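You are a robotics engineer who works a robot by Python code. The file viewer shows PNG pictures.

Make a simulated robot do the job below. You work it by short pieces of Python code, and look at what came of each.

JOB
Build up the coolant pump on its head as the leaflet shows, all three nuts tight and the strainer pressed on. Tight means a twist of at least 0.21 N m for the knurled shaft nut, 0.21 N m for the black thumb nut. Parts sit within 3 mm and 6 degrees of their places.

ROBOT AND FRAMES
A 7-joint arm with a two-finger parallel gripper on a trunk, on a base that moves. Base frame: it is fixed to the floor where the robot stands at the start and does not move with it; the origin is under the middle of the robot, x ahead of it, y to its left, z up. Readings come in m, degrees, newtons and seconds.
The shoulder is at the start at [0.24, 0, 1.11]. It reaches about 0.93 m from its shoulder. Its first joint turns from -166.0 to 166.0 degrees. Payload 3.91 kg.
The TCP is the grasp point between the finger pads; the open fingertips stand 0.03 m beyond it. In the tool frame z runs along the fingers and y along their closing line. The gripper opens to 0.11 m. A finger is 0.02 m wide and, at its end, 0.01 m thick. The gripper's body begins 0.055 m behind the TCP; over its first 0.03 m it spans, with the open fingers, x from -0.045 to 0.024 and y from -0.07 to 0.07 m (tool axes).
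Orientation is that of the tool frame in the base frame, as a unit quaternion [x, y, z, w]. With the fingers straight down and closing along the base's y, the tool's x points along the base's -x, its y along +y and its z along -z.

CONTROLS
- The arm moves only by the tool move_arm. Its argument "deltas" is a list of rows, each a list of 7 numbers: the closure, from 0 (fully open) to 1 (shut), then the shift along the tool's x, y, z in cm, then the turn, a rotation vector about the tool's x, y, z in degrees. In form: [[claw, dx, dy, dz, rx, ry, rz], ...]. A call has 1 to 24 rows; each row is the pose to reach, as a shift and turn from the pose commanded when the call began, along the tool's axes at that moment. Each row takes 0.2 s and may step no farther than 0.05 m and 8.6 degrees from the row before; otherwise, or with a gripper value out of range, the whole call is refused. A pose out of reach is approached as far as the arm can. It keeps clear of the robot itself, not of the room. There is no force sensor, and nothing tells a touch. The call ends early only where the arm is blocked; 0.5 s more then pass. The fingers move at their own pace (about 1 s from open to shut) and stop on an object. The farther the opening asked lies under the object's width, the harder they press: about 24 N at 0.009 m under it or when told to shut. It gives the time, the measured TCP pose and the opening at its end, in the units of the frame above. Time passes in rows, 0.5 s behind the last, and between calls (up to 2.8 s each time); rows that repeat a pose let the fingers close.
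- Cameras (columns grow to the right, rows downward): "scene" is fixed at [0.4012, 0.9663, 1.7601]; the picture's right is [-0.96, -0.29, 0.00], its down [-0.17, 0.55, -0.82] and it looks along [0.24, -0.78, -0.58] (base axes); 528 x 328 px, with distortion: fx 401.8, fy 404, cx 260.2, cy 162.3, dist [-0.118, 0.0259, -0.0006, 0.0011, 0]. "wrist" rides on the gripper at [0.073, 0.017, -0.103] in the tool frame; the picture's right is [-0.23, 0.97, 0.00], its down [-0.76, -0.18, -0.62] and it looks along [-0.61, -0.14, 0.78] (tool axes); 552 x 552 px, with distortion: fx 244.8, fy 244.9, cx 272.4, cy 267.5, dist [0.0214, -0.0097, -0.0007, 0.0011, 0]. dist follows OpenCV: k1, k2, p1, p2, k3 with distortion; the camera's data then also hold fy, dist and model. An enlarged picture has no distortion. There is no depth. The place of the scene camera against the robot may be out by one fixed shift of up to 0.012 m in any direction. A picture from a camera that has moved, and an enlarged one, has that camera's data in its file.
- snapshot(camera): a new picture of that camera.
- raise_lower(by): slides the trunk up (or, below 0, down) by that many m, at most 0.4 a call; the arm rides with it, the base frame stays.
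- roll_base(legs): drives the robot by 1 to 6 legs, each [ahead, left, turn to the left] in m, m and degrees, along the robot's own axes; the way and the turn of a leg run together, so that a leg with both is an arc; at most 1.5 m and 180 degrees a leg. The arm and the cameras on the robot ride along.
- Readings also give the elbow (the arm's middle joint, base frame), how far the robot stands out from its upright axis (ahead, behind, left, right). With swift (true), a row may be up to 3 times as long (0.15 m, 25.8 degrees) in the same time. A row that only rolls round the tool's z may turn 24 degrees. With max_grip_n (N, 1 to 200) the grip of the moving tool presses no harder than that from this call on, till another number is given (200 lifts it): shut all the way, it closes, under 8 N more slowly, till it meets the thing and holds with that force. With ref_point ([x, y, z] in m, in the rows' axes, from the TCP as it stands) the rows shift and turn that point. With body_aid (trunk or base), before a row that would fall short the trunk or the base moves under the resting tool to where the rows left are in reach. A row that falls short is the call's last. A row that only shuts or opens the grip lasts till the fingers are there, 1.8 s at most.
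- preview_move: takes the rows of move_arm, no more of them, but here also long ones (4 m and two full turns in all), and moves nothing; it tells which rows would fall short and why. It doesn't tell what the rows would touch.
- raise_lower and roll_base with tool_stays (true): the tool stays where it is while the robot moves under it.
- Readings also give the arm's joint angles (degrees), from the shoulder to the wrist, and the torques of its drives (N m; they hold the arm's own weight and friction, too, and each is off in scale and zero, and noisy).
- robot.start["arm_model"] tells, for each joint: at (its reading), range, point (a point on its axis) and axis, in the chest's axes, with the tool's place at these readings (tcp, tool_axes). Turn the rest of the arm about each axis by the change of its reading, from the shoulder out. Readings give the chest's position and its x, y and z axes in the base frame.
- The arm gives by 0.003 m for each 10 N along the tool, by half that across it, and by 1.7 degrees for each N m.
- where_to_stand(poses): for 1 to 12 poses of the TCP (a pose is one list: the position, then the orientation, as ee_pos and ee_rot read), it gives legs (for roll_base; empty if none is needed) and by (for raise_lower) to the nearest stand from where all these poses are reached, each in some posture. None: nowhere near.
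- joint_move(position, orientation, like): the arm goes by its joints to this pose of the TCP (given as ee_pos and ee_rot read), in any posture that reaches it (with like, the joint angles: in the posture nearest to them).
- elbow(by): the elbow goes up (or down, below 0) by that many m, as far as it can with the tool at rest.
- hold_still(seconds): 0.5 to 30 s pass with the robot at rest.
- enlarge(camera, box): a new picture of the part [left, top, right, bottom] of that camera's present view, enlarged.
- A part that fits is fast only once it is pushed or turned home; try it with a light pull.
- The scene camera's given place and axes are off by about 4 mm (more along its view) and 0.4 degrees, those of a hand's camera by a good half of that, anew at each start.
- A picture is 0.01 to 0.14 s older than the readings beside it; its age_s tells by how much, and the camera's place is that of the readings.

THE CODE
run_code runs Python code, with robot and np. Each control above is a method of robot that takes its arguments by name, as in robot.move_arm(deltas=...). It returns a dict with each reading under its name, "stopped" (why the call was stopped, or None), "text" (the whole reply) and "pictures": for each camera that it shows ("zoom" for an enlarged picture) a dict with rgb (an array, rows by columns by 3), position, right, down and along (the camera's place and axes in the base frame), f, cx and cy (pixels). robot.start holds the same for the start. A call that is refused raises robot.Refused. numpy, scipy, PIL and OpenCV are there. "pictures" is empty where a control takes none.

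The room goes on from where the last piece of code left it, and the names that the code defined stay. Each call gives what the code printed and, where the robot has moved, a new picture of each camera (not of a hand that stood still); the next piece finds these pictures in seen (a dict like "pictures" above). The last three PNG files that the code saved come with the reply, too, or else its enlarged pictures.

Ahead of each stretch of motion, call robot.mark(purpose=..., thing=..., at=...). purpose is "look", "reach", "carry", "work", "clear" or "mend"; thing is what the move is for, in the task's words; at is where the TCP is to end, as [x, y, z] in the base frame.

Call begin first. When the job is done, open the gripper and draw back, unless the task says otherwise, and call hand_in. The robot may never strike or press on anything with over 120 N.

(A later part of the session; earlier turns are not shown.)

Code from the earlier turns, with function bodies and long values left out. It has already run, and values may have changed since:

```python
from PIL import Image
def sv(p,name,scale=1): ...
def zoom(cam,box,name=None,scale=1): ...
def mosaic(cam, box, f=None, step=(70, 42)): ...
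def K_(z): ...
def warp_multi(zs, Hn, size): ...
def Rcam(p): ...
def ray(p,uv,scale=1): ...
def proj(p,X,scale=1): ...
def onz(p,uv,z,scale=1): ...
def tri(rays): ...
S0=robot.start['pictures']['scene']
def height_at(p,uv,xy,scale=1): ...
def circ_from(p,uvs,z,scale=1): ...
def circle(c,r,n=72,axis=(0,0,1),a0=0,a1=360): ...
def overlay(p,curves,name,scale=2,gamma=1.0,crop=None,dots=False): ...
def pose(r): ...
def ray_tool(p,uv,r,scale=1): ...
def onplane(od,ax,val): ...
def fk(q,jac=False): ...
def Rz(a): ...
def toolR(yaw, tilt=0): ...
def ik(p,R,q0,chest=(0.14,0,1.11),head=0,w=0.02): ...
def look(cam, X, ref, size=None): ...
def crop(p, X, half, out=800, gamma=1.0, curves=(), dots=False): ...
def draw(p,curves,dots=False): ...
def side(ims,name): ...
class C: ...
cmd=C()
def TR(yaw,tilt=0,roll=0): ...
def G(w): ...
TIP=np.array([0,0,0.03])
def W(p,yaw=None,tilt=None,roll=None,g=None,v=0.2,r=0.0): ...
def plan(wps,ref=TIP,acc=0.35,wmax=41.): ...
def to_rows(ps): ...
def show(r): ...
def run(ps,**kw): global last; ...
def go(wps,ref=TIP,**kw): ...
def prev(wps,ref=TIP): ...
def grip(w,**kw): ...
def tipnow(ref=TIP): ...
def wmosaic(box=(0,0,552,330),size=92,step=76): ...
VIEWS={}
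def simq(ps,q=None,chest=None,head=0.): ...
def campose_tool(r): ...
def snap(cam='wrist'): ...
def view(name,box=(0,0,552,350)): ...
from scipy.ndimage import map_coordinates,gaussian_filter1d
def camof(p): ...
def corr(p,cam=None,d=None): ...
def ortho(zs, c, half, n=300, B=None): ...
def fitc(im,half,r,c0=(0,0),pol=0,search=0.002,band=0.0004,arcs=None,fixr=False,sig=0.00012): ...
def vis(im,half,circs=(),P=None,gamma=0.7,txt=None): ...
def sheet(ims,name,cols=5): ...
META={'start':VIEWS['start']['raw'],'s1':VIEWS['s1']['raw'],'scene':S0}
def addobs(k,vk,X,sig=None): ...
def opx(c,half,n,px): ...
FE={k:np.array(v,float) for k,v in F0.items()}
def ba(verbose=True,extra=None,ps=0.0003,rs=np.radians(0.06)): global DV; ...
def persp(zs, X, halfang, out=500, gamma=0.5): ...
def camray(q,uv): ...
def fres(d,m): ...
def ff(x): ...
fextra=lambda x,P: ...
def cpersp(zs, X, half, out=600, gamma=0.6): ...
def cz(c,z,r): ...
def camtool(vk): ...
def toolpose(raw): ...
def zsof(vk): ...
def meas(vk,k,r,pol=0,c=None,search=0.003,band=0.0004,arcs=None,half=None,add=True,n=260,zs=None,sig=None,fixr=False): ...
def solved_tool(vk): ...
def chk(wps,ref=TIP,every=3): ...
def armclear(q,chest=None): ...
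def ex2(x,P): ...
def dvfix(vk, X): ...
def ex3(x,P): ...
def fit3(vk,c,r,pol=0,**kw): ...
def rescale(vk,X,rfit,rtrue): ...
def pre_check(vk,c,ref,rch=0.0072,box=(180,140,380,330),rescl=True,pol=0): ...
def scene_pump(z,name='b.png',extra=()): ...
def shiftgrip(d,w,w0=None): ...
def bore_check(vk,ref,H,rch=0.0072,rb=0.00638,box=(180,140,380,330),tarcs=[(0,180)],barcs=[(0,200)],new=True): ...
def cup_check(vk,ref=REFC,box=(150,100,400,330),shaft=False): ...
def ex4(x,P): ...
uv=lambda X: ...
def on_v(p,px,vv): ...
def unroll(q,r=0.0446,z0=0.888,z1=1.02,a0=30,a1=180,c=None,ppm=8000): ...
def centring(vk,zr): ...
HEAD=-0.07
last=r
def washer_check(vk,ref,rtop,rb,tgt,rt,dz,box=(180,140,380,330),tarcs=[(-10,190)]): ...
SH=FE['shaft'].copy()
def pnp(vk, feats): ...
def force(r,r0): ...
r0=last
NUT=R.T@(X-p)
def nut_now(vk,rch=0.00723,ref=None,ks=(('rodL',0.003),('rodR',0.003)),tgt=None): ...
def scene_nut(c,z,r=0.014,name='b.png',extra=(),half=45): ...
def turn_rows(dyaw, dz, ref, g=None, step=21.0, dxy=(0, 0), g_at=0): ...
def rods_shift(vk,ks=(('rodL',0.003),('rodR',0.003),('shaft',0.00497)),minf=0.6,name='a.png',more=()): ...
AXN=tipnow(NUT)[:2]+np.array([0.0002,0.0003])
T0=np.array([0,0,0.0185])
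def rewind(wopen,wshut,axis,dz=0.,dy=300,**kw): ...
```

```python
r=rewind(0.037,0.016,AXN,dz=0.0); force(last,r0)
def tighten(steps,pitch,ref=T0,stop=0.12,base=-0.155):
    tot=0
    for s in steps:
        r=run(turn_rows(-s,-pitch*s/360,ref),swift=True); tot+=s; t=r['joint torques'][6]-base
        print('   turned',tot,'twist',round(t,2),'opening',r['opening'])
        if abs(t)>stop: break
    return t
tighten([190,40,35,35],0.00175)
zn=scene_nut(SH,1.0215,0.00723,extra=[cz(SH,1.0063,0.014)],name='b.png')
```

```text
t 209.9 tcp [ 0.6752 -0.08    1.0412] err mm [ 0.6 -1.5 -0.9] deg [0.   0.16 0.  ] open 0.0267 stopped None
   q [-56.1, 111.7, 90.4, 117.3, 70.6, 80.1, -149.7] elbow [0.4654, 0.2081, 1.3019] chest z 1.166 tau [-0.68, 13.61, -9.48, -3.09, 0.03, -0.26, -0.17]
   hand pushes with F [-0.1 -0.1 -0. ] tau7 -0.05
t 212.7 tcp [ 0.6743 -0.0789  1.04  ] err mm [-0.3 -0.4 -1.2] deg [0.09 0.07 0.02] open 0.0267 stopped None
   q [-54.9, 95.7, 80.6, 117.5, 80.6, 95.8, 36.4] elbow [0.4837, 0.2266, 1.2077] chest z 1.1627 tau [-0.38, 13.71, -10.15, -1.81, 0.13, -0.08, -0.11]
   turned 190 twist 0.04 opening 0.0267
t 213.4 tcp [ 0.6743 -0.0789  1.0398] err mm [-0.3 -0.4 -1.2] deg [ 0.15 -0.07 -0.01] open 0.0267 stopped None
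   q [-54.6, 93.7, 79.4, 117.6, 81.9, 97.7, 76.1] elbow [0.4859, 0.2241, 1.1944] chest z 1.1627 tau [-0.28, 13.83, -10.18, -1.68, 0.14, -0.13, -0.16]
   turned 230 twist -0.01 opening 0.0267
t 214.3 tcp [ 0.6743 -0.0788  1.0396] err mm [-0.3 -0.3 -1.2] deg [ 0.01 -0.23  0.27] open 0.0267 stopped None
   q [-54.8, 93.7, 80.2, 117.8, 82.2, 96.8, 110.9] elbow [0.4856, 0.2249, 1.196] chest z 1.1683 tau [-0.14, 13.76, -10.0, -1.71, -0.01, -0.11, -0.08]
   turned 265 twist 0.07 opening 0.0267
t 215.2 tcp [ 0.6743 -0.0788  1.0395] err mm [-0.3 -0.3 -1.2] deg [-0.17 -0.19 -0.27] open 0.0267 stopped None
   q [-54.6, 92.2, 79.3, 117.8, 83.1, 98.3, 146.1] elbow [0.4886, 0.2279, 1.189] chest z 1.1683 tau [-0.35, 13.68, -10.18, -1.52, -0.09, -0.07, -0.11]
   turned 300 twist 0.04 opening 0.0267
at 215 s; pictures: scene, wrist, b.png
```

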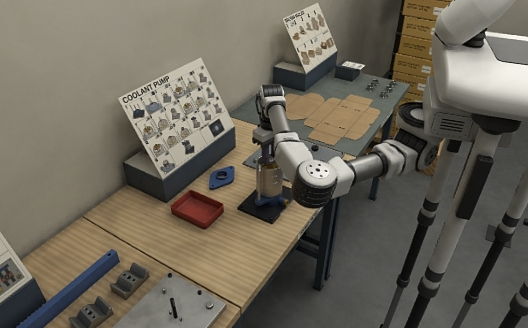

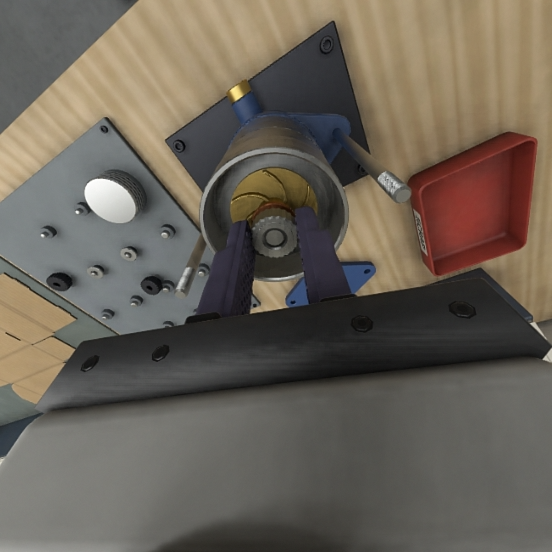

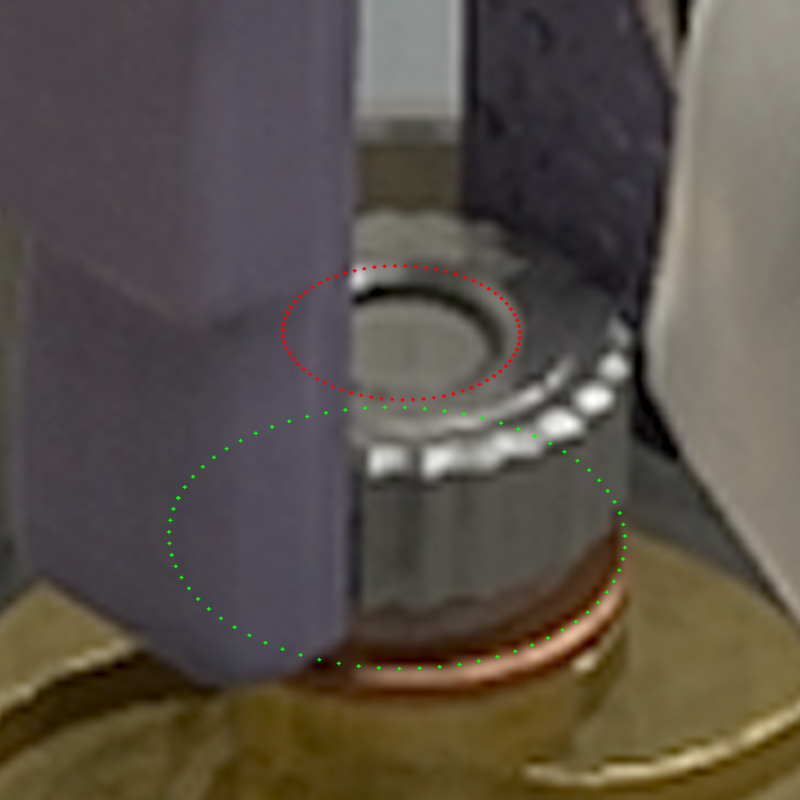

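```python
r=rewind(0.037,0.016,AXN,dz=0.0005,dy=240); force(last,r0)
t=tighten([40,35,35,35,35,30,30],0.00175,stop=0.13)
zn=scene_nut(SH,1.021,0.00723,extra=[cz(SH,1.0063,0.014)],name='b.png')
```

```text
t 219.3 tcp [ 0.6747 -0.0797  1.0427] err mm [ 0.1 -1.2  1.5] deg [-0.03  0.11  0.02] open 0.0267 stopped None
   q [-56.0, 107.3, 88.1, 117.6, 73.7, 83.8, -91.1] elbow [0.4715, 0.2184, 1.2766] chest z 1.1686 tau [-0.23, 12.96, -8.87, -2.73, -0.14, -0.17, -0.14]
   hand pushes with F [-0.8 -0.6 -1.8] tau7 -0.02
t 220.2 tcp [ 0.6746 -0.0796  1.0425] err mm [ 0.  -1.1  1.5] deg [ 0.23 -0.02  0.02] open 0.0267 stopped None
   q [-55.9, 103.8, 86.1, 117.7, 76.0, 87.2, -52.0] elbow [0.4763, 0.2216, 1.256] chest z 1.1686 tau [-0.23, 12.46, -9.05, -2.04, 0.04, -0.06, -0.08]
   turned 40 twist 0.07 opening 0.0267
t 221.1 tcp [ 0.6746 -0.0795  1.0423] err mm [ 0.  -1.   1.5] deg [ 0.27 -0.24 -0.28] open 0.0267 stopped None
   q [-55.7, 100.7, 83.8, 117.7, 77.9, 90.5, -17.5] elbow [0.4779, 0.2236, 1.2368] chest z 1.167 tau [-0.55, 12.96, -9.31, -1.76, 0.17, -0.32, -0.09]
   turned 75 twist 0.07 opening 0.0267
t 221.9 tcp [ 0.6743 -0.0789  1.0402] err mm [-0.3 -0.4 -0.4] deg [0.16 0.01 0.14] open 0.0267 stopped None
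   q [-55.3, 98.3, 82.5, 117.6, 79.2, 92.8, 16.8] elbow [0.481, 0.2253, 1.2216] chest z 1.1673 tau [-0.19, 12.57, -8.91, -1.36, -0.06, -0.09, -0.05]
   turned 110 twist 0.1 opening 0.0267
t 222.6 tcp [ 0.6744 -0.0787  1.04  ] err mm [-0.2 -0.2 -0.4] deg [-0.1  -0.06  0.25] open 0.0267 stopped None
   q [-55.1, 96.2, 81.3, 117.6, 80.6, 94.7, 51.4] elbow [0.48, 0.2302, 1.2116] chest z 1.1672 tau [0.16, 12.91, -9.0, -1.46, -0.07, -0.04, -0.05]
   turned 145 twist 0.1 opening 0.0267
t 223.4 tcp [ 0.6747 -0.0786  1.0398] err mm [ 0.1 -0.1 -0.5] deg [-0.19 -0.17  0.38] open 0.0267 stopped None
   q [-54.9, 94.3, 80.2, 117.6, 81.6, 96.4, 85.9] elbow [0.4847, 0.225, 1.1982] chest z 1.1672 tau [0.0, 13.0, -8.9, -1.37, -0.06, 0.11, -0.01]
   turned 180 twist 0.14 opening 0.0267
at 223 s; pictures: scene, wrist, b.png
```

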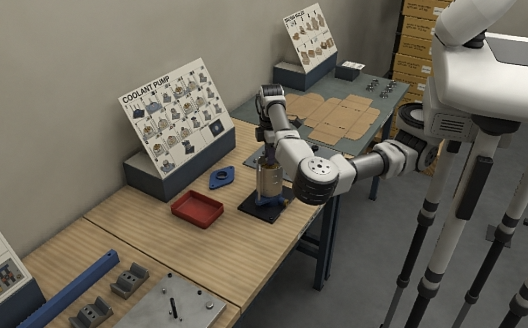

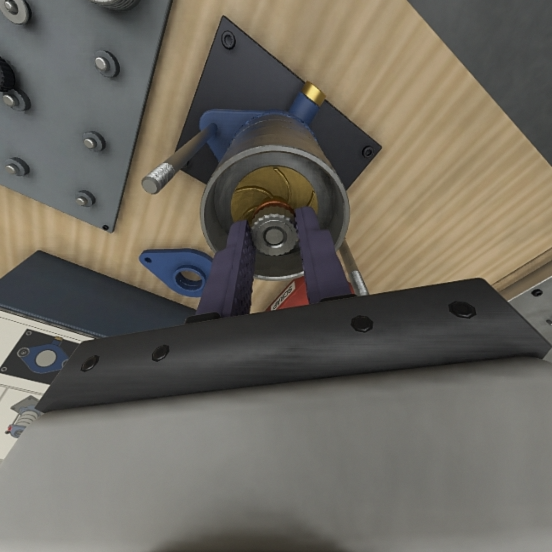

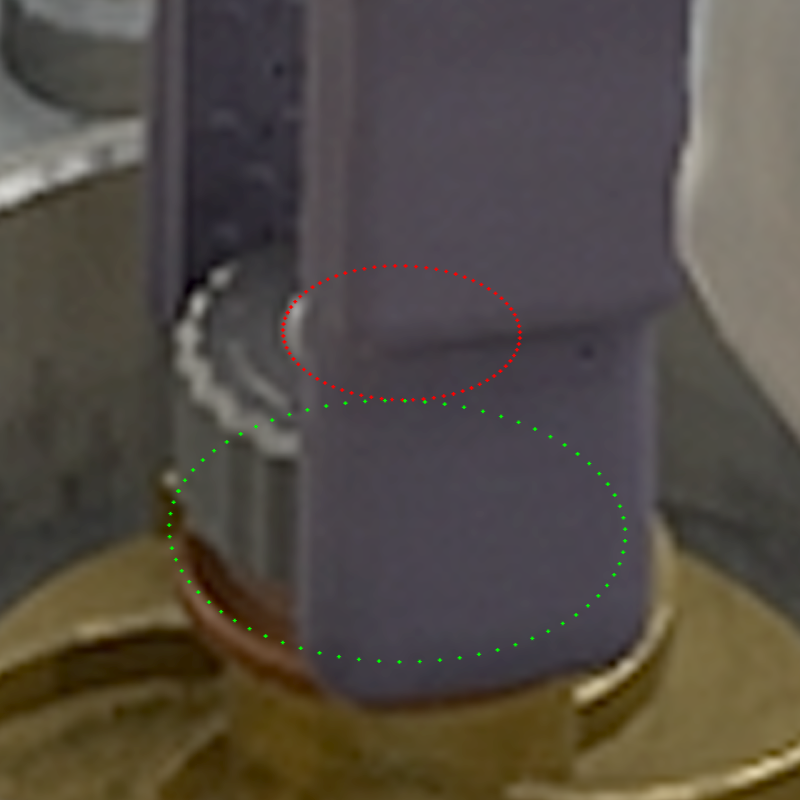

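```python
def knurl(name,rch=0.00723,r0_=0.0122,r1_=0.0136,ref=T0,N=24):
    v=view(name,(200,150,360,310)); META[name]=v['raw']; p,R=toolpose(v['raw'])
    X,rr,f_,_=fit3(name,p+R@ref,rch,0,n=300,band=0.0002); X=rescale(name,X,rr,rch)
    B=np.c_[R[:,1],R[:,0],-R[:,2]]
    im=ortho(v['zs'],X,0.018,500,B); s=0.036/500; g=im.astype(float).mean(2)
    a=np.radians(np.r_[np.arange(40,140,0.5),np.arange(220,320,0.5)]); rs=np.linspace(r0_,r1_,8)[:,None]
    prof=map_coordinates(g,[249.5-rs*np.sin(a)/s,249.5+rs*np.cos(a)/s],order=1).mean(0)
    out=[]
    for sl in(slice(0,200),slice(200,400)):
        pr=prof[sl]-gaussian_filter1d(prof[sl],15); out.append(round(float(np.degrees(np.angle((pr*np.exp(1j*N*a[sl])).sum()))/N),1))
    print(name,'nut in tool',np.round(R.T@(X-p)*1e3,2),'phase',out)
    return vis(im,0.018,gamma=0.6)
k1=knurl('k1')
r=run(turn_rows(-22,-0.0001,T0),swift=True)
k2=knurl('k2'); side([k1,k2],'a.png')
```

```text
k1 nut in tool [ 1.08  0.11 19.11] phase [2.1, -5.1]
t 224.4 tcp [ 0.6738 -0.0787  1.04  ] err mm [-0.8 -0.2 -0.2] deg [ 0.01 -0.11 -0.2 ] open 0.0269 stopped None
   q [-54.7, 93.4, 79.7, 117.7, 82.2, 97.5, 108.3] elbow [0.4861, 0.2266, 1.1938] chest z 1.1671 tau [-0.28, 14.35, -9.74, -1.39, -0.16, -0.08, -0.12]
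k2 nut in tool [ 0.33  0.18 18.4 ] phase [6.3, -0.8]
at 224 s; pictures: scene, wrist, a.png
```

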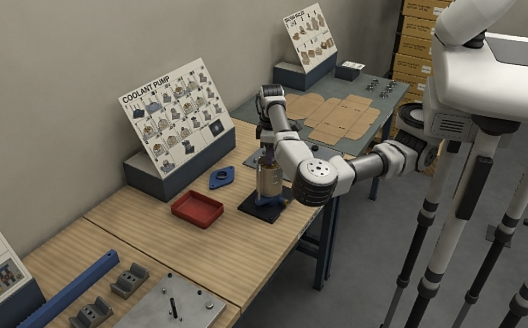

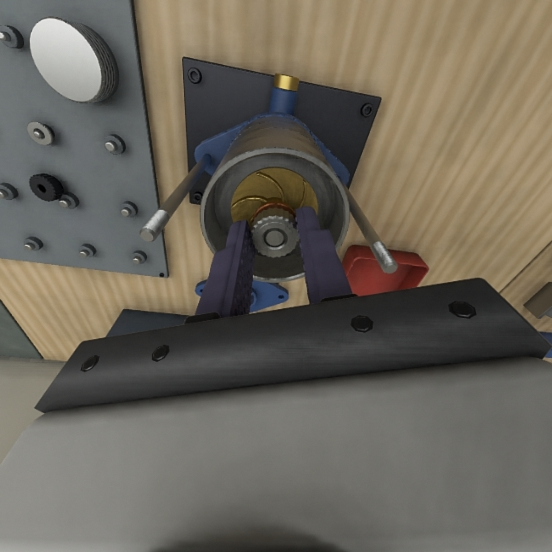

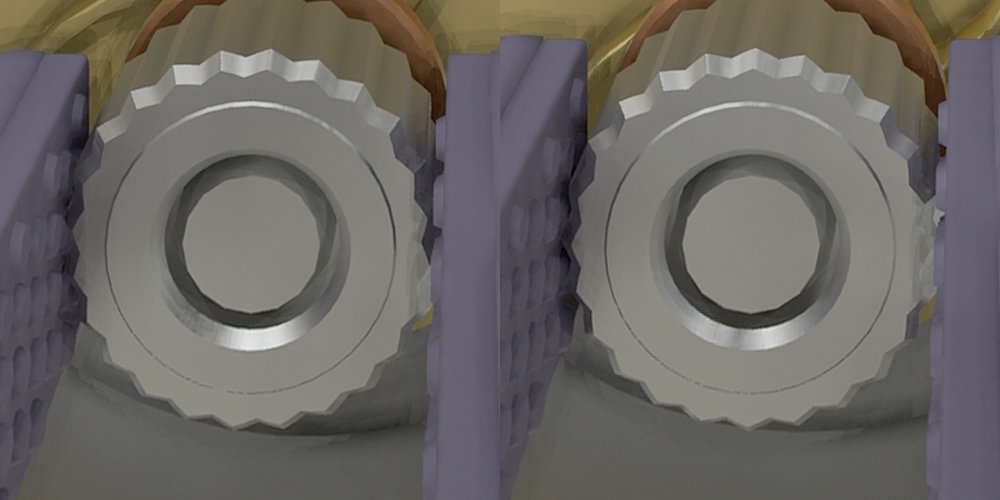

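```python
robot.mark(purpose='work',thing='knurled shaft nut',at=[float(x) for x in cmd.p])
a=(cmd.yaw,cmd.tilt,cmd.roll)
rows=[(cmd.p.copy(),a,G(0.010))]+turn_rows(-12,0,T0,g=G(0.010))
r=run(rows,swift=True,max_grip_n=200)
i3=knurl('k3'); side([i3],'a.png')
```

```text
t 225.8 tcp [ 0.6736 -0.0787  1.04  ] err mm [-1.  -0.2 -0.2] deg [0.  0.  0.1] open 0.0262 stopped None
   q [-54.4, 92.5, 78.8, 117.6, 82.5, 98.7, 119.7] elbow [0.4876, 0.2227, 1.1844] chest z 1.1647 tau [-0.04, 13.69, -9.67, -1.23, 0.03, -0.12, -0.01]
k3 nut in tool [ 0.21  0.17 18.4 ] phase [-1.0, -7.4]
at 226 s; pictures: scene, wrist, a.png
```

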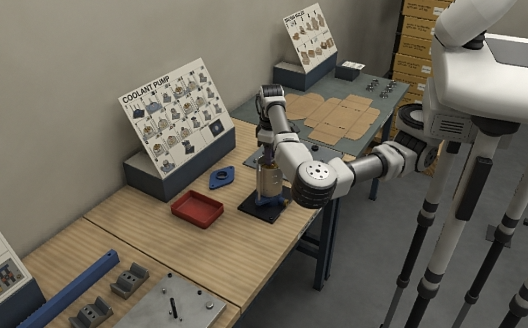

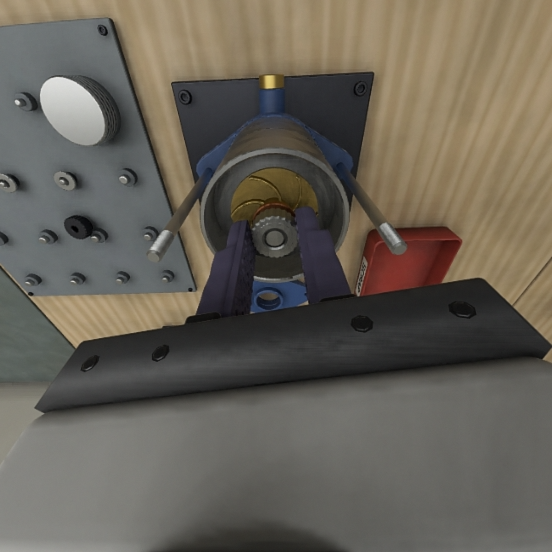

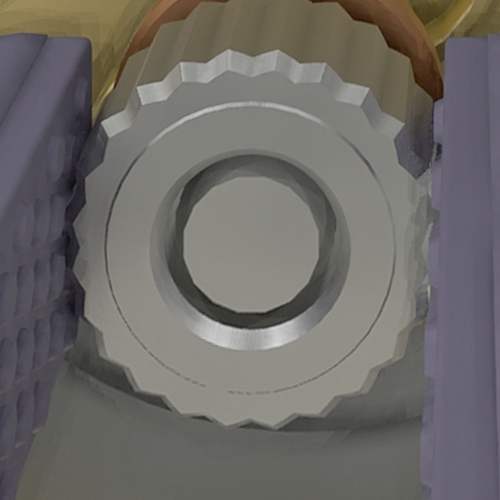

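```python
r=run(turn_rows(-13,0,T0),swift=True)
i4=knurl('k4'); side([i3,i4],'a.png')
```

```text
t 226.4 tcp [ 0.6742 -0.0787  1.0399] err mm [-0.4 -0.2 -0.3] deg [-0.11  0.02  0.67] open 0.0272 stopped None
   q [-54.9, 94.4, 81.0, 117.8, 81.9, 95.8, 132.7] elbow [0.4833, 0.2236, 1.2045] chest z 1.1699 tau [-0.42, 13.11, -9.08, -1.51, 0.14, -0.21, 0.06]
k4 nut in tool [ 0.74  0.15 18.4 ] phase [7.3, 0.9]
at 226 s; pictures: scene, wrist, a.png
```

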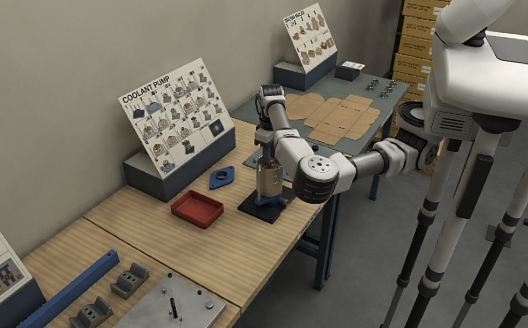

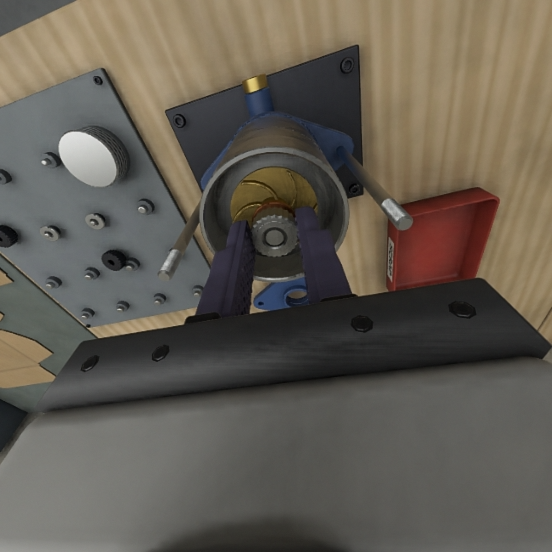

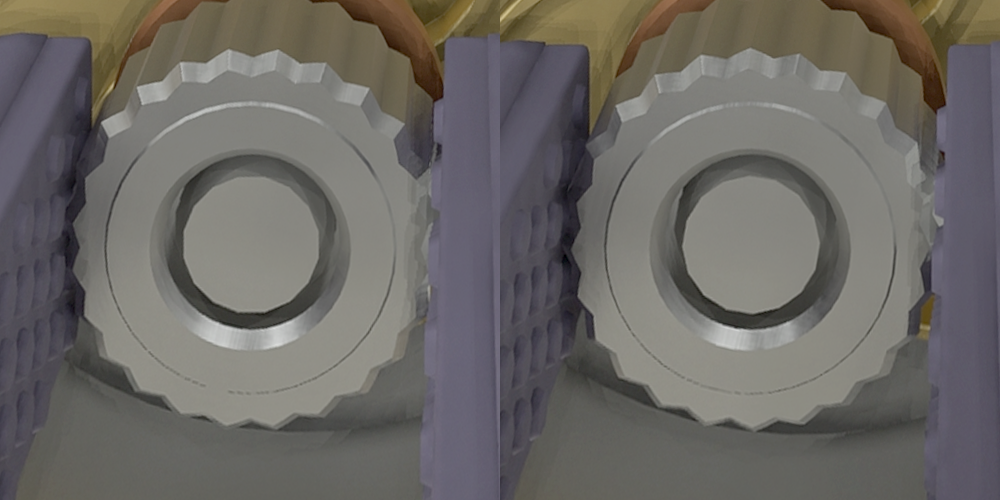

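```python
r=run(turn_rows(-13,0,T0),swift=True)
i5=knurl('k5'); side([i4,i5],'a.png')
```

```text
t 227.1 tcp [ 0.6743 -0.0788  1.0399] err mm [-0.3 -0.3 -0.3] deg [ 0.06  0.22 -0.13] open 0.0268 stopped None
   q [-54.8, 93.8, 80.6, 117.7, 82.1, 96.5, 146.2] elbow [0.485, 0.2236, 1.1995] chest z 1.1713 tau [-0.41, 13.67, -10.2, -1.23, 0.12, -0.02, -0.12]
k5 nut in tool [ 0.73  0.12 18.53] phase [5.0, -0.5]
at 227 s; pictures: scene, wrist, a.png
```

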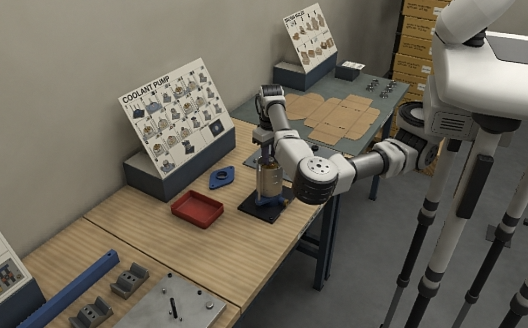

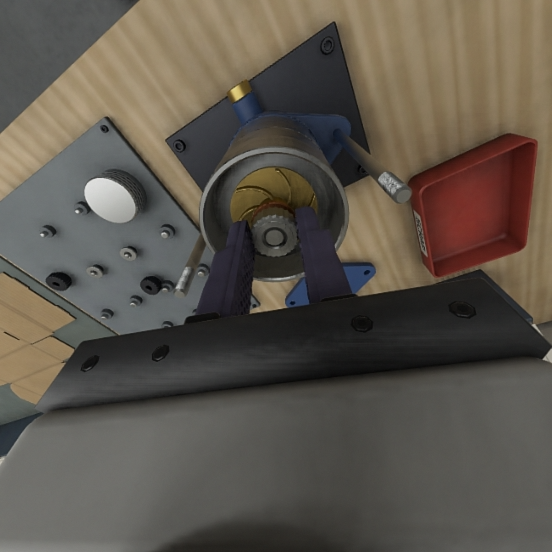

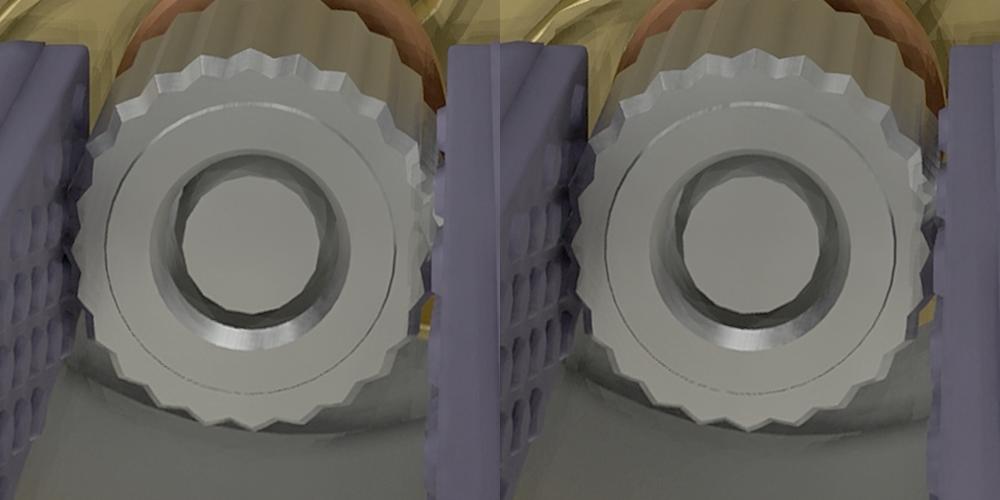

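```python
r=run(turn_rows(-12,0,T0),swift=True)
i6=knurl('k6'); side([i5,i6],'a.png')
```

```text
t 227.7 tcp [ 0.6742 -0.0788  1.04  ] err mm [-0.4 -0.3 -0.2] deg [-0.15 -0.07  0.67] open 0.0266 stopped None
   q [-54.7, 93.3, 80.3, 117.7, 82.4, 97.0, 157.5] elbow [0.4876, 0.2239, 1.1976] chest z 1.1713 tau [-0.01, 13.81, -10.04, -1.31, 0.06, -0.07, 0.2]
k6 nut in tool [ 0.71  0.13 18.59] phase [2.1, -4.1]
at 228 s; pictures: scene, wrist, a.png
```

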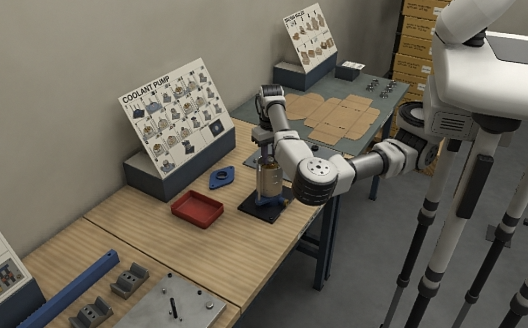

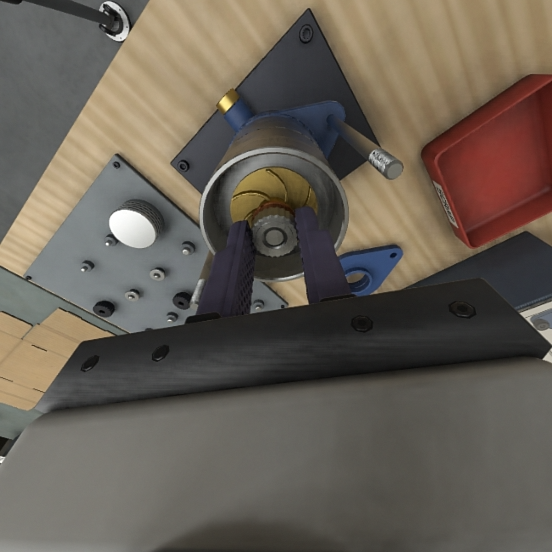

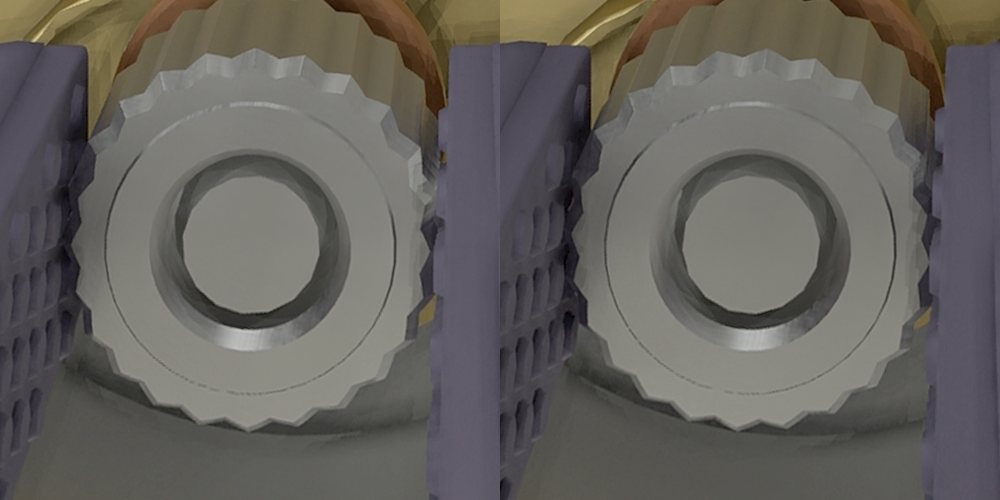

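```python
v=view('k7'); META['k7']=v['raw']
tn2=np.array([0.68,-0.35,0.86]); STR=np.array([0.577,-0.238,0.88]); COV=np.array([0.879,-0.1505,0.852])
side([cpersp(v['zs'],tn2,0.035,500)['rgb'],cpersp(v['zs'],STR,0.05,500)['rgb'],cpersp(v['zs'],COV,0.09,500)['rgb']],'a.png')
print({k:np.round(x,4) for k,x in FE.items()})
```

```text
{'pegA': array([ 0.5553, -0.2958,  0.8626]), 'pegB': array([ 0.5374, -0.3635,  0.8622]), 'pegC': array([ 0.6644, -0.4698,  0.8624]), 'w1': array([ 0.6097, -0.3829,  0.8622]), 'w2': array([ 0.6277, -0.3152,  0.8622]), 'cu': array([ 0.6459, -0.2474,  0.8624]), 'scr1': array([ 0.4668, -0.445 ,  0.8504]), 'scr2': array([ 0.535 , -0.19  ,  0.8505]), 'sl1': array([ 0.518 , -0.3215,  0.8593]), 'imp4': array([ 0.5119, -0.4226,  0.8636]), 'tn1': array([ 0.5804, -0.4414,  0.8636]), 'white': array([ 0.6361, -0.4397,  0.8597]), 'kn': array([ 0.5663, -0.3689,  0.8636]), 'rodL': array([ 0.6918, -0.0175,  1.0354]), 'rodR': array([ 0.6589, -0.141 ,  1.0354]), 'shaft': array([ 0.6753, -0.0792,  1.0205]), 'rim': array([ 0.676 , -0.079 ,  0.8965]), 'ps1': array([ 0.7539, -0.0139,  0.8575]), 'ps2': array([0.6419, 0.0157, 0.8575]), 'ps3': array([ 0.5977, -0.1447,  0.8572]), 'scr3': array([ 0.8285, -0.2683,  0.8506]), 'covL': array([ 0.8914, -0.0879,  0.8523]), 'covR': array([ 0.8661, -0.2132,  0.8523]), 'cupC': array([0.6475, 0.1438, 0.8695]), 'cupB': array([0.7878, 0.2055, 0.8695]), 'cupA': array([1.0464, 0.145 , 0.8689]), 'imp1': array([ 0.7907, -0.286 ,  0.8712]), 'imp2': array([ 0.7728, -0.3537,  0.8712]), 'imp3': array([ 0.7548, -0.4213,  0.8712]), 'sp1': array([ 0.6823, -0.402 ,  0.8675]), 'sp2': array([ 0.7184, -0.268 ,  0.8675]), 'cupD': array([ 0.9785, -0.4742,  0.8689])}
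at 228 s; pictures: a.png
```

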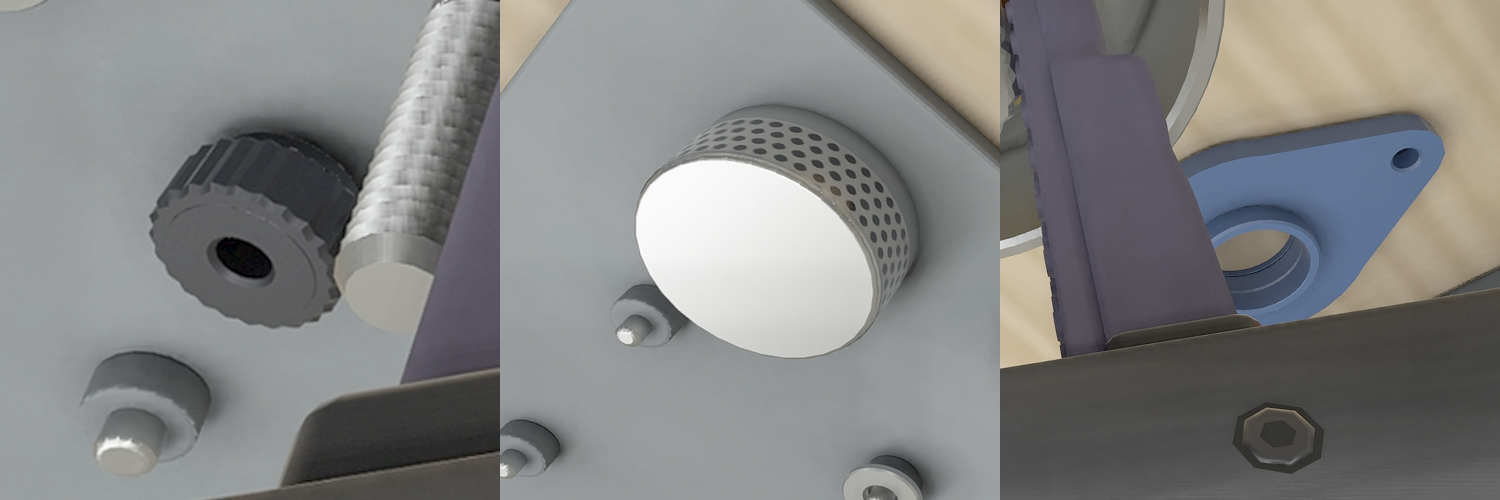

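```python
COV=(FE['covL']+FE['covR'])/2
ims=[];names=[]
for k,v in VIEWS.items():
    if not v.get('zs') or k not in META: continue
    try:
        im=ortho(v['zs'],COV,0.085,300)
    except Exception as e: continue
    b=im.astype(float); blue=((b[...,2]-b[...,0])>40).mean()
    if blue>0.1: ims.append(vis(im,0.085,txt=k)); names.append(k)
print(names)
sheet(ims[:15],'a.png',5)
u,vv=proj(corr(S0,'scene'),COV)[0]
zz=zoom('scene',[int(u-44),int(vv-27),int(u+44),int(vv+27)]); q=corr(zz)
Image.fromarray(draw(crop(q,COV,130,900,0.7),[cz(COV,0.852,0.024),cz(COV,0.860,0.024),cz(FE['covL'],0.8523,0.0054),cz(FE['covR'],0.8523,0.0054)],True)).save('b.png')
```

```text
['p1', 'p4', 'b1', 'b2', 'i4', 'p19', 'p21', 'p22', 'p23', 'k3', 'k4', 'k7']
at 228 s; pictures: a.png, b.png
```

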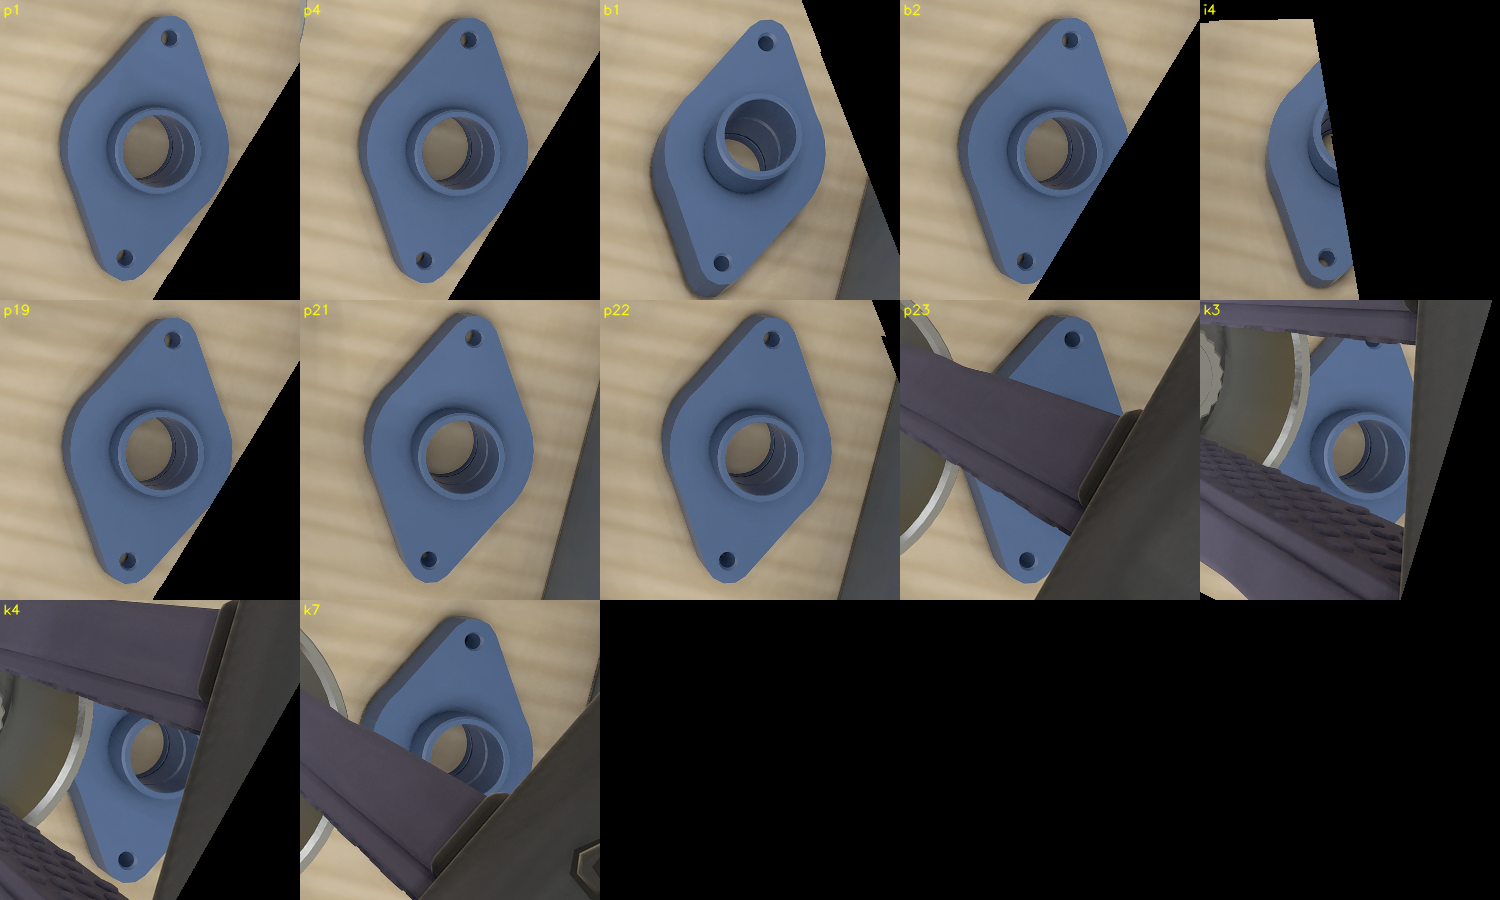

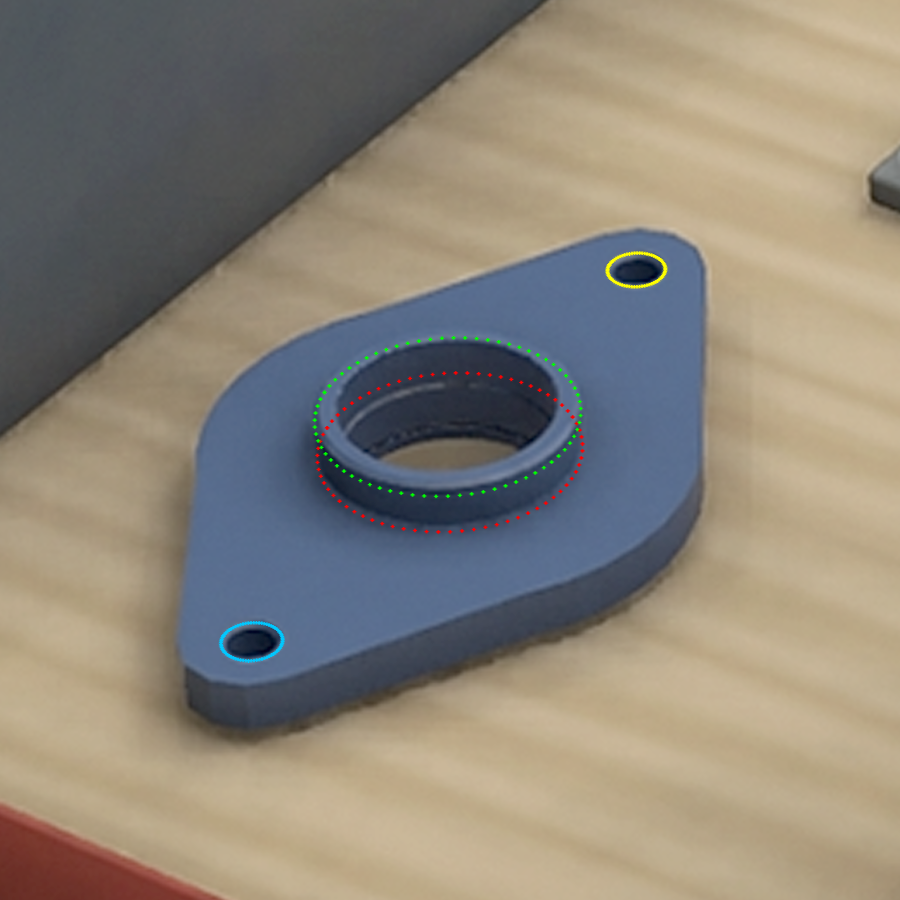

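```python
print(TIP)
c0=tipnow()
covtop=np.array([*COV[:2],0.862])
wps=[W(c0+[0,0,0.004],g=G(0.040),v=0.02),W([*c0[:2],1.065],yaw=145,g=G(0.05),r=0.025,v=0.12),W(covtop+[-0.035,0.01,0.17],yaw=165,g=G(0.066),r=0.08),W(covtop+[0,0,0.07],yaw=168.6,r=0.03),W(covtop+[0,0,0.012],v=0.12)]
chk(wps)
```

```text
[0.   0.   0.03]
0 [ 0.675 -0.078  1.043] [-55.  93.  80. 118.  82.  97. 158.] [0.487 0.227 1.199] clear 0.211
3 [ 0.691 -0.085  1.091] [-52.  98.  76. 112.  78. 100. 151.] [0.497 0.213 1.227] clear 0.249
6 [ 0.798 -0.124  1.069] [-37.  98.  83.  89.  82.  97. 147.] [0.556 0.14  1.223] clear 0.216
9 [ 0.87  -0.148  0.988] [-26.  92.  89.  71.  88.  91. 148.] [0.589 0.08  1.184] clear 0.153
12 [ 0.879 -0.151  0.911] [-24.  86.  93.  67.  92.  86. 148.] [0.593 0.069 1.145] clear 0.099
13 [ 0.879 -0.151  0.904] [-24.  86.  94.  67.  93.  85. 148.] [0.593 0.068 1.142] clear 0.095
14 rows: every row is in reach
at 228 s; pictures: scene, wrist
```

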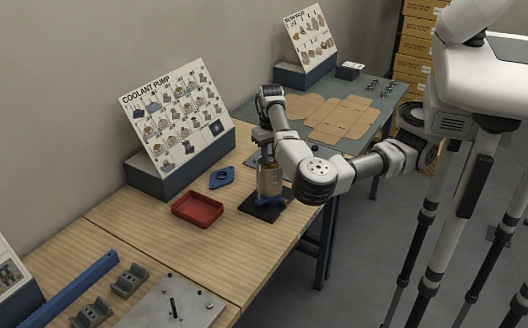

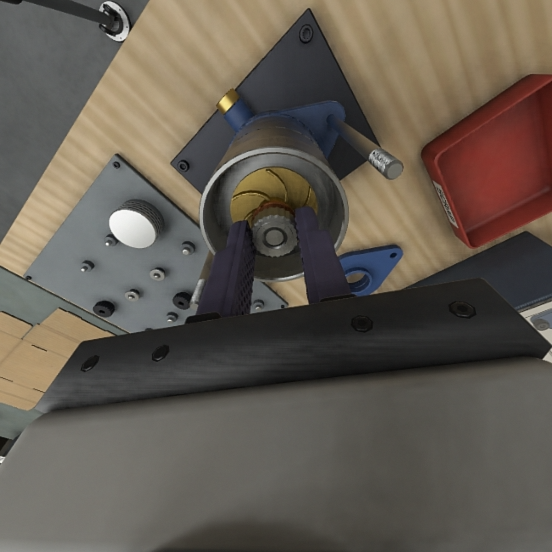

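```python
robot.mark(purpose='clear',thing='knurled shaft nut',at=[float(c0[0]),float(c0[1]),1.06])
run([(cmd.p+[0,0,0.0005],(cmd.yaw,0,0),G(0.040))])
robot.mark(purpose='reach',thing='blue cover',at=[float(covtop[0]),float(covtop[1]),0.884])
r=robot.elbow(by=0.13); last=r; show(r)
wps=[W([*c0[:2],1.065],yaw=145,g=G(0.05),r=0.025,v=0.12),W(covtop+[-0.035,0.01,0.17],yaw=165,g=G(0.066),r=0.08),W(covtop+[0,0,0.07],yaw=168.6,r=0.03),W(covtop+[0,0,0.012],v=0.12)]
ps=plan(wps); o=simq(ps,head=HEAD); cl=min(armclear(q) for q,e in o); print('clear',cl,np.round(o[-1][0]))
if cl>0.11 and abs(o[-1][0][6])<163:
    go(wps)
    print('clear now',armclear(np.array(last['joint angles'])))
    v=view('v1'); META['v1']=v['raw']
```

```text
t 228.4 tcp [ 0.6743 -0.0789  1.04  ] err mm [-0.3 -0.4 -0.7] deg [-0.02  0.26  0.16] open 0.0406 stopped None
   q [-54.7, 93.3, 80.3, 117.7, 82.5, 97.1, 157.9] elbow [0.4876, 0.2239, 1.1976] chest z 1.1713 tau [-0.32, 13.57, -9.93, -1.46, 0.01, -0.14, -0.1]
t 229.7 tcp [ 0.674  -0.079   1.0398] err mm [-0.6 -0.5 -0.9] deg [0.08 0.21 0.06] open 0.0406 stopped None
   q [-56.0, 115.4, 92.9, 117.5, 68.2, 76.2, 163.6] elbow [0.4623, 0.2039, 1.3195] chest z 1.1658 tau [-0.79, 12.49, -9.37, -3.95, -0.04, -0.03, -0.1]
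clear 0.1320327506008004 [-21.  98. 113.  67.  73.  73. 150.]
t 232.6 tcp [ 0.8778 -0.151   0.904 ] err mm [-1.  -0.5  0. ] deg [ 0.11 -0.01  0.15] open 0.0658 stopped None
   q [-23.6, 90.9, 100.8, 66.9, 85.0, 80.6, 148.4] elbow [0.5926, 0.0641, 1.1623] chest z 1.1663 tau [-0.65, 20.57, -9.03, -1.16, 0.08, -0.23, -0.22]
clear now 0.1088443765263436
at 233 s; pictures: scene, wrist, 1480_zoom.png, 1481_zoom.png, 1482_zoom.png
```

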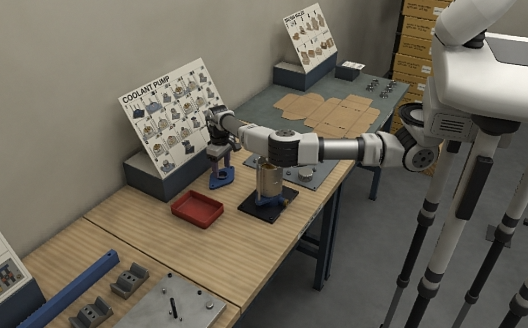

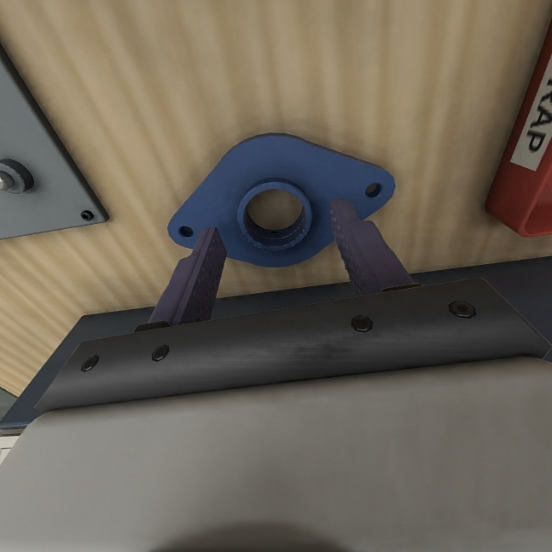

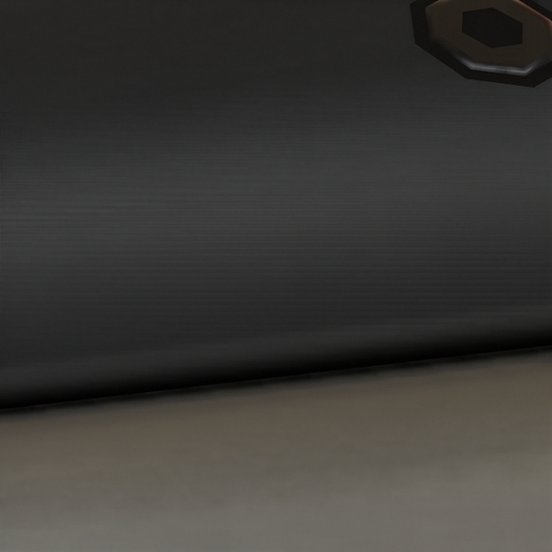

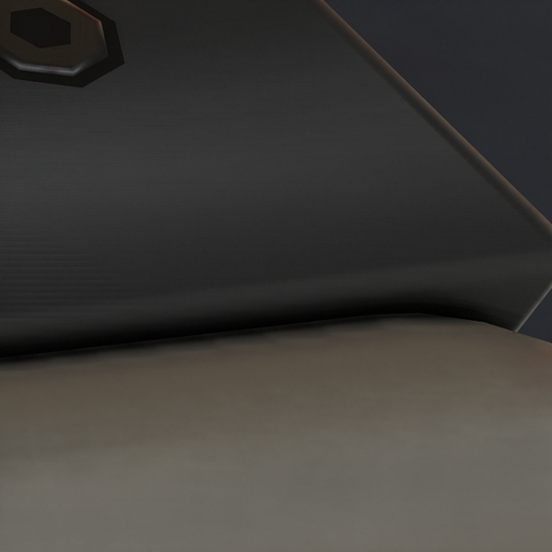

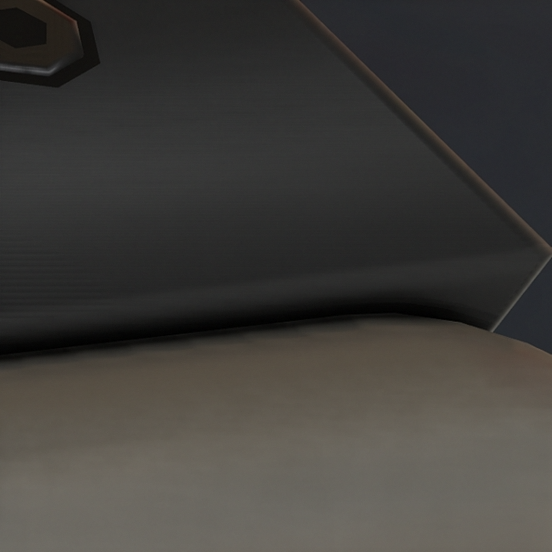

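```python
def cover_fit(vk,cL,cR,zb=0.010,name='a.png'):
    p,R=toolpose(META[vk]); cam=corr(META[vk])['position']
    XL,rl,fl,il=fit3(vk,cL,0.0054,0,n=330,search=0.003,band=0.0002)
    XR,rr,fr,ir=fit3(vk,cR,0.0054,0,n=330,search=0.003,band=0.0002)
    s=0.128/np.linalg.norm(XL-XR); XL=cam+(XL-cam)*s; XR=cam+(XR-cam)*s; C=(XL+XR)/2
    Xb,rb,fb,ib=fit3(vk,C+[0,0,zb],0.0205,0,n=500,search=0.002,band=0.0008)
    side([il,ir,ib],name); d=XL-XR
    print('L',XL,round(rl*1e3,2),fl,'R',XR,round(rr*1e3,2),fr,'scale',s,'heading',np.degrees(np.arctan2(d[1],d[0])),'boss',Xb,rb,fb)
    print('centre in tool',R.T@(C-p)*1e3,'boss in tool',R.T@(Xb-p)*1e3)
    return XL,XR,Xb
XL,XR,Xb=cover_fit('v1',FE['covL'],FE['covR'])
C=(XL+XR)/2
Image.fromarray(draw(cpersp(VIEWS['v1']['zs'],C+[0,0,0.005],0.04,900),[cz(C,C[2],0.024),cz(C,C[2]+0.010,0.024),cz(C,C[2]+0.010,0.0205)],True)).save('b.png')
```

```text
L [ 0.8918 -0.0874  0.8523] 5.47 0.9111111111111111 R [ 0.8664 -0.2129  0.8523] 5.46 0.7777777777777778 scale 1.0000076593871423 heading 78.55534608363557 boss [ 0.8788 -0.1501  0.8623] 0.020016526647068246 0.7777777777777778
centre in tool [ 0.0524  0.2905 51.1453] boss in tool [ 0.344   0.345  41.1459]
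at 233 s; pictures: a.png, b.png
```

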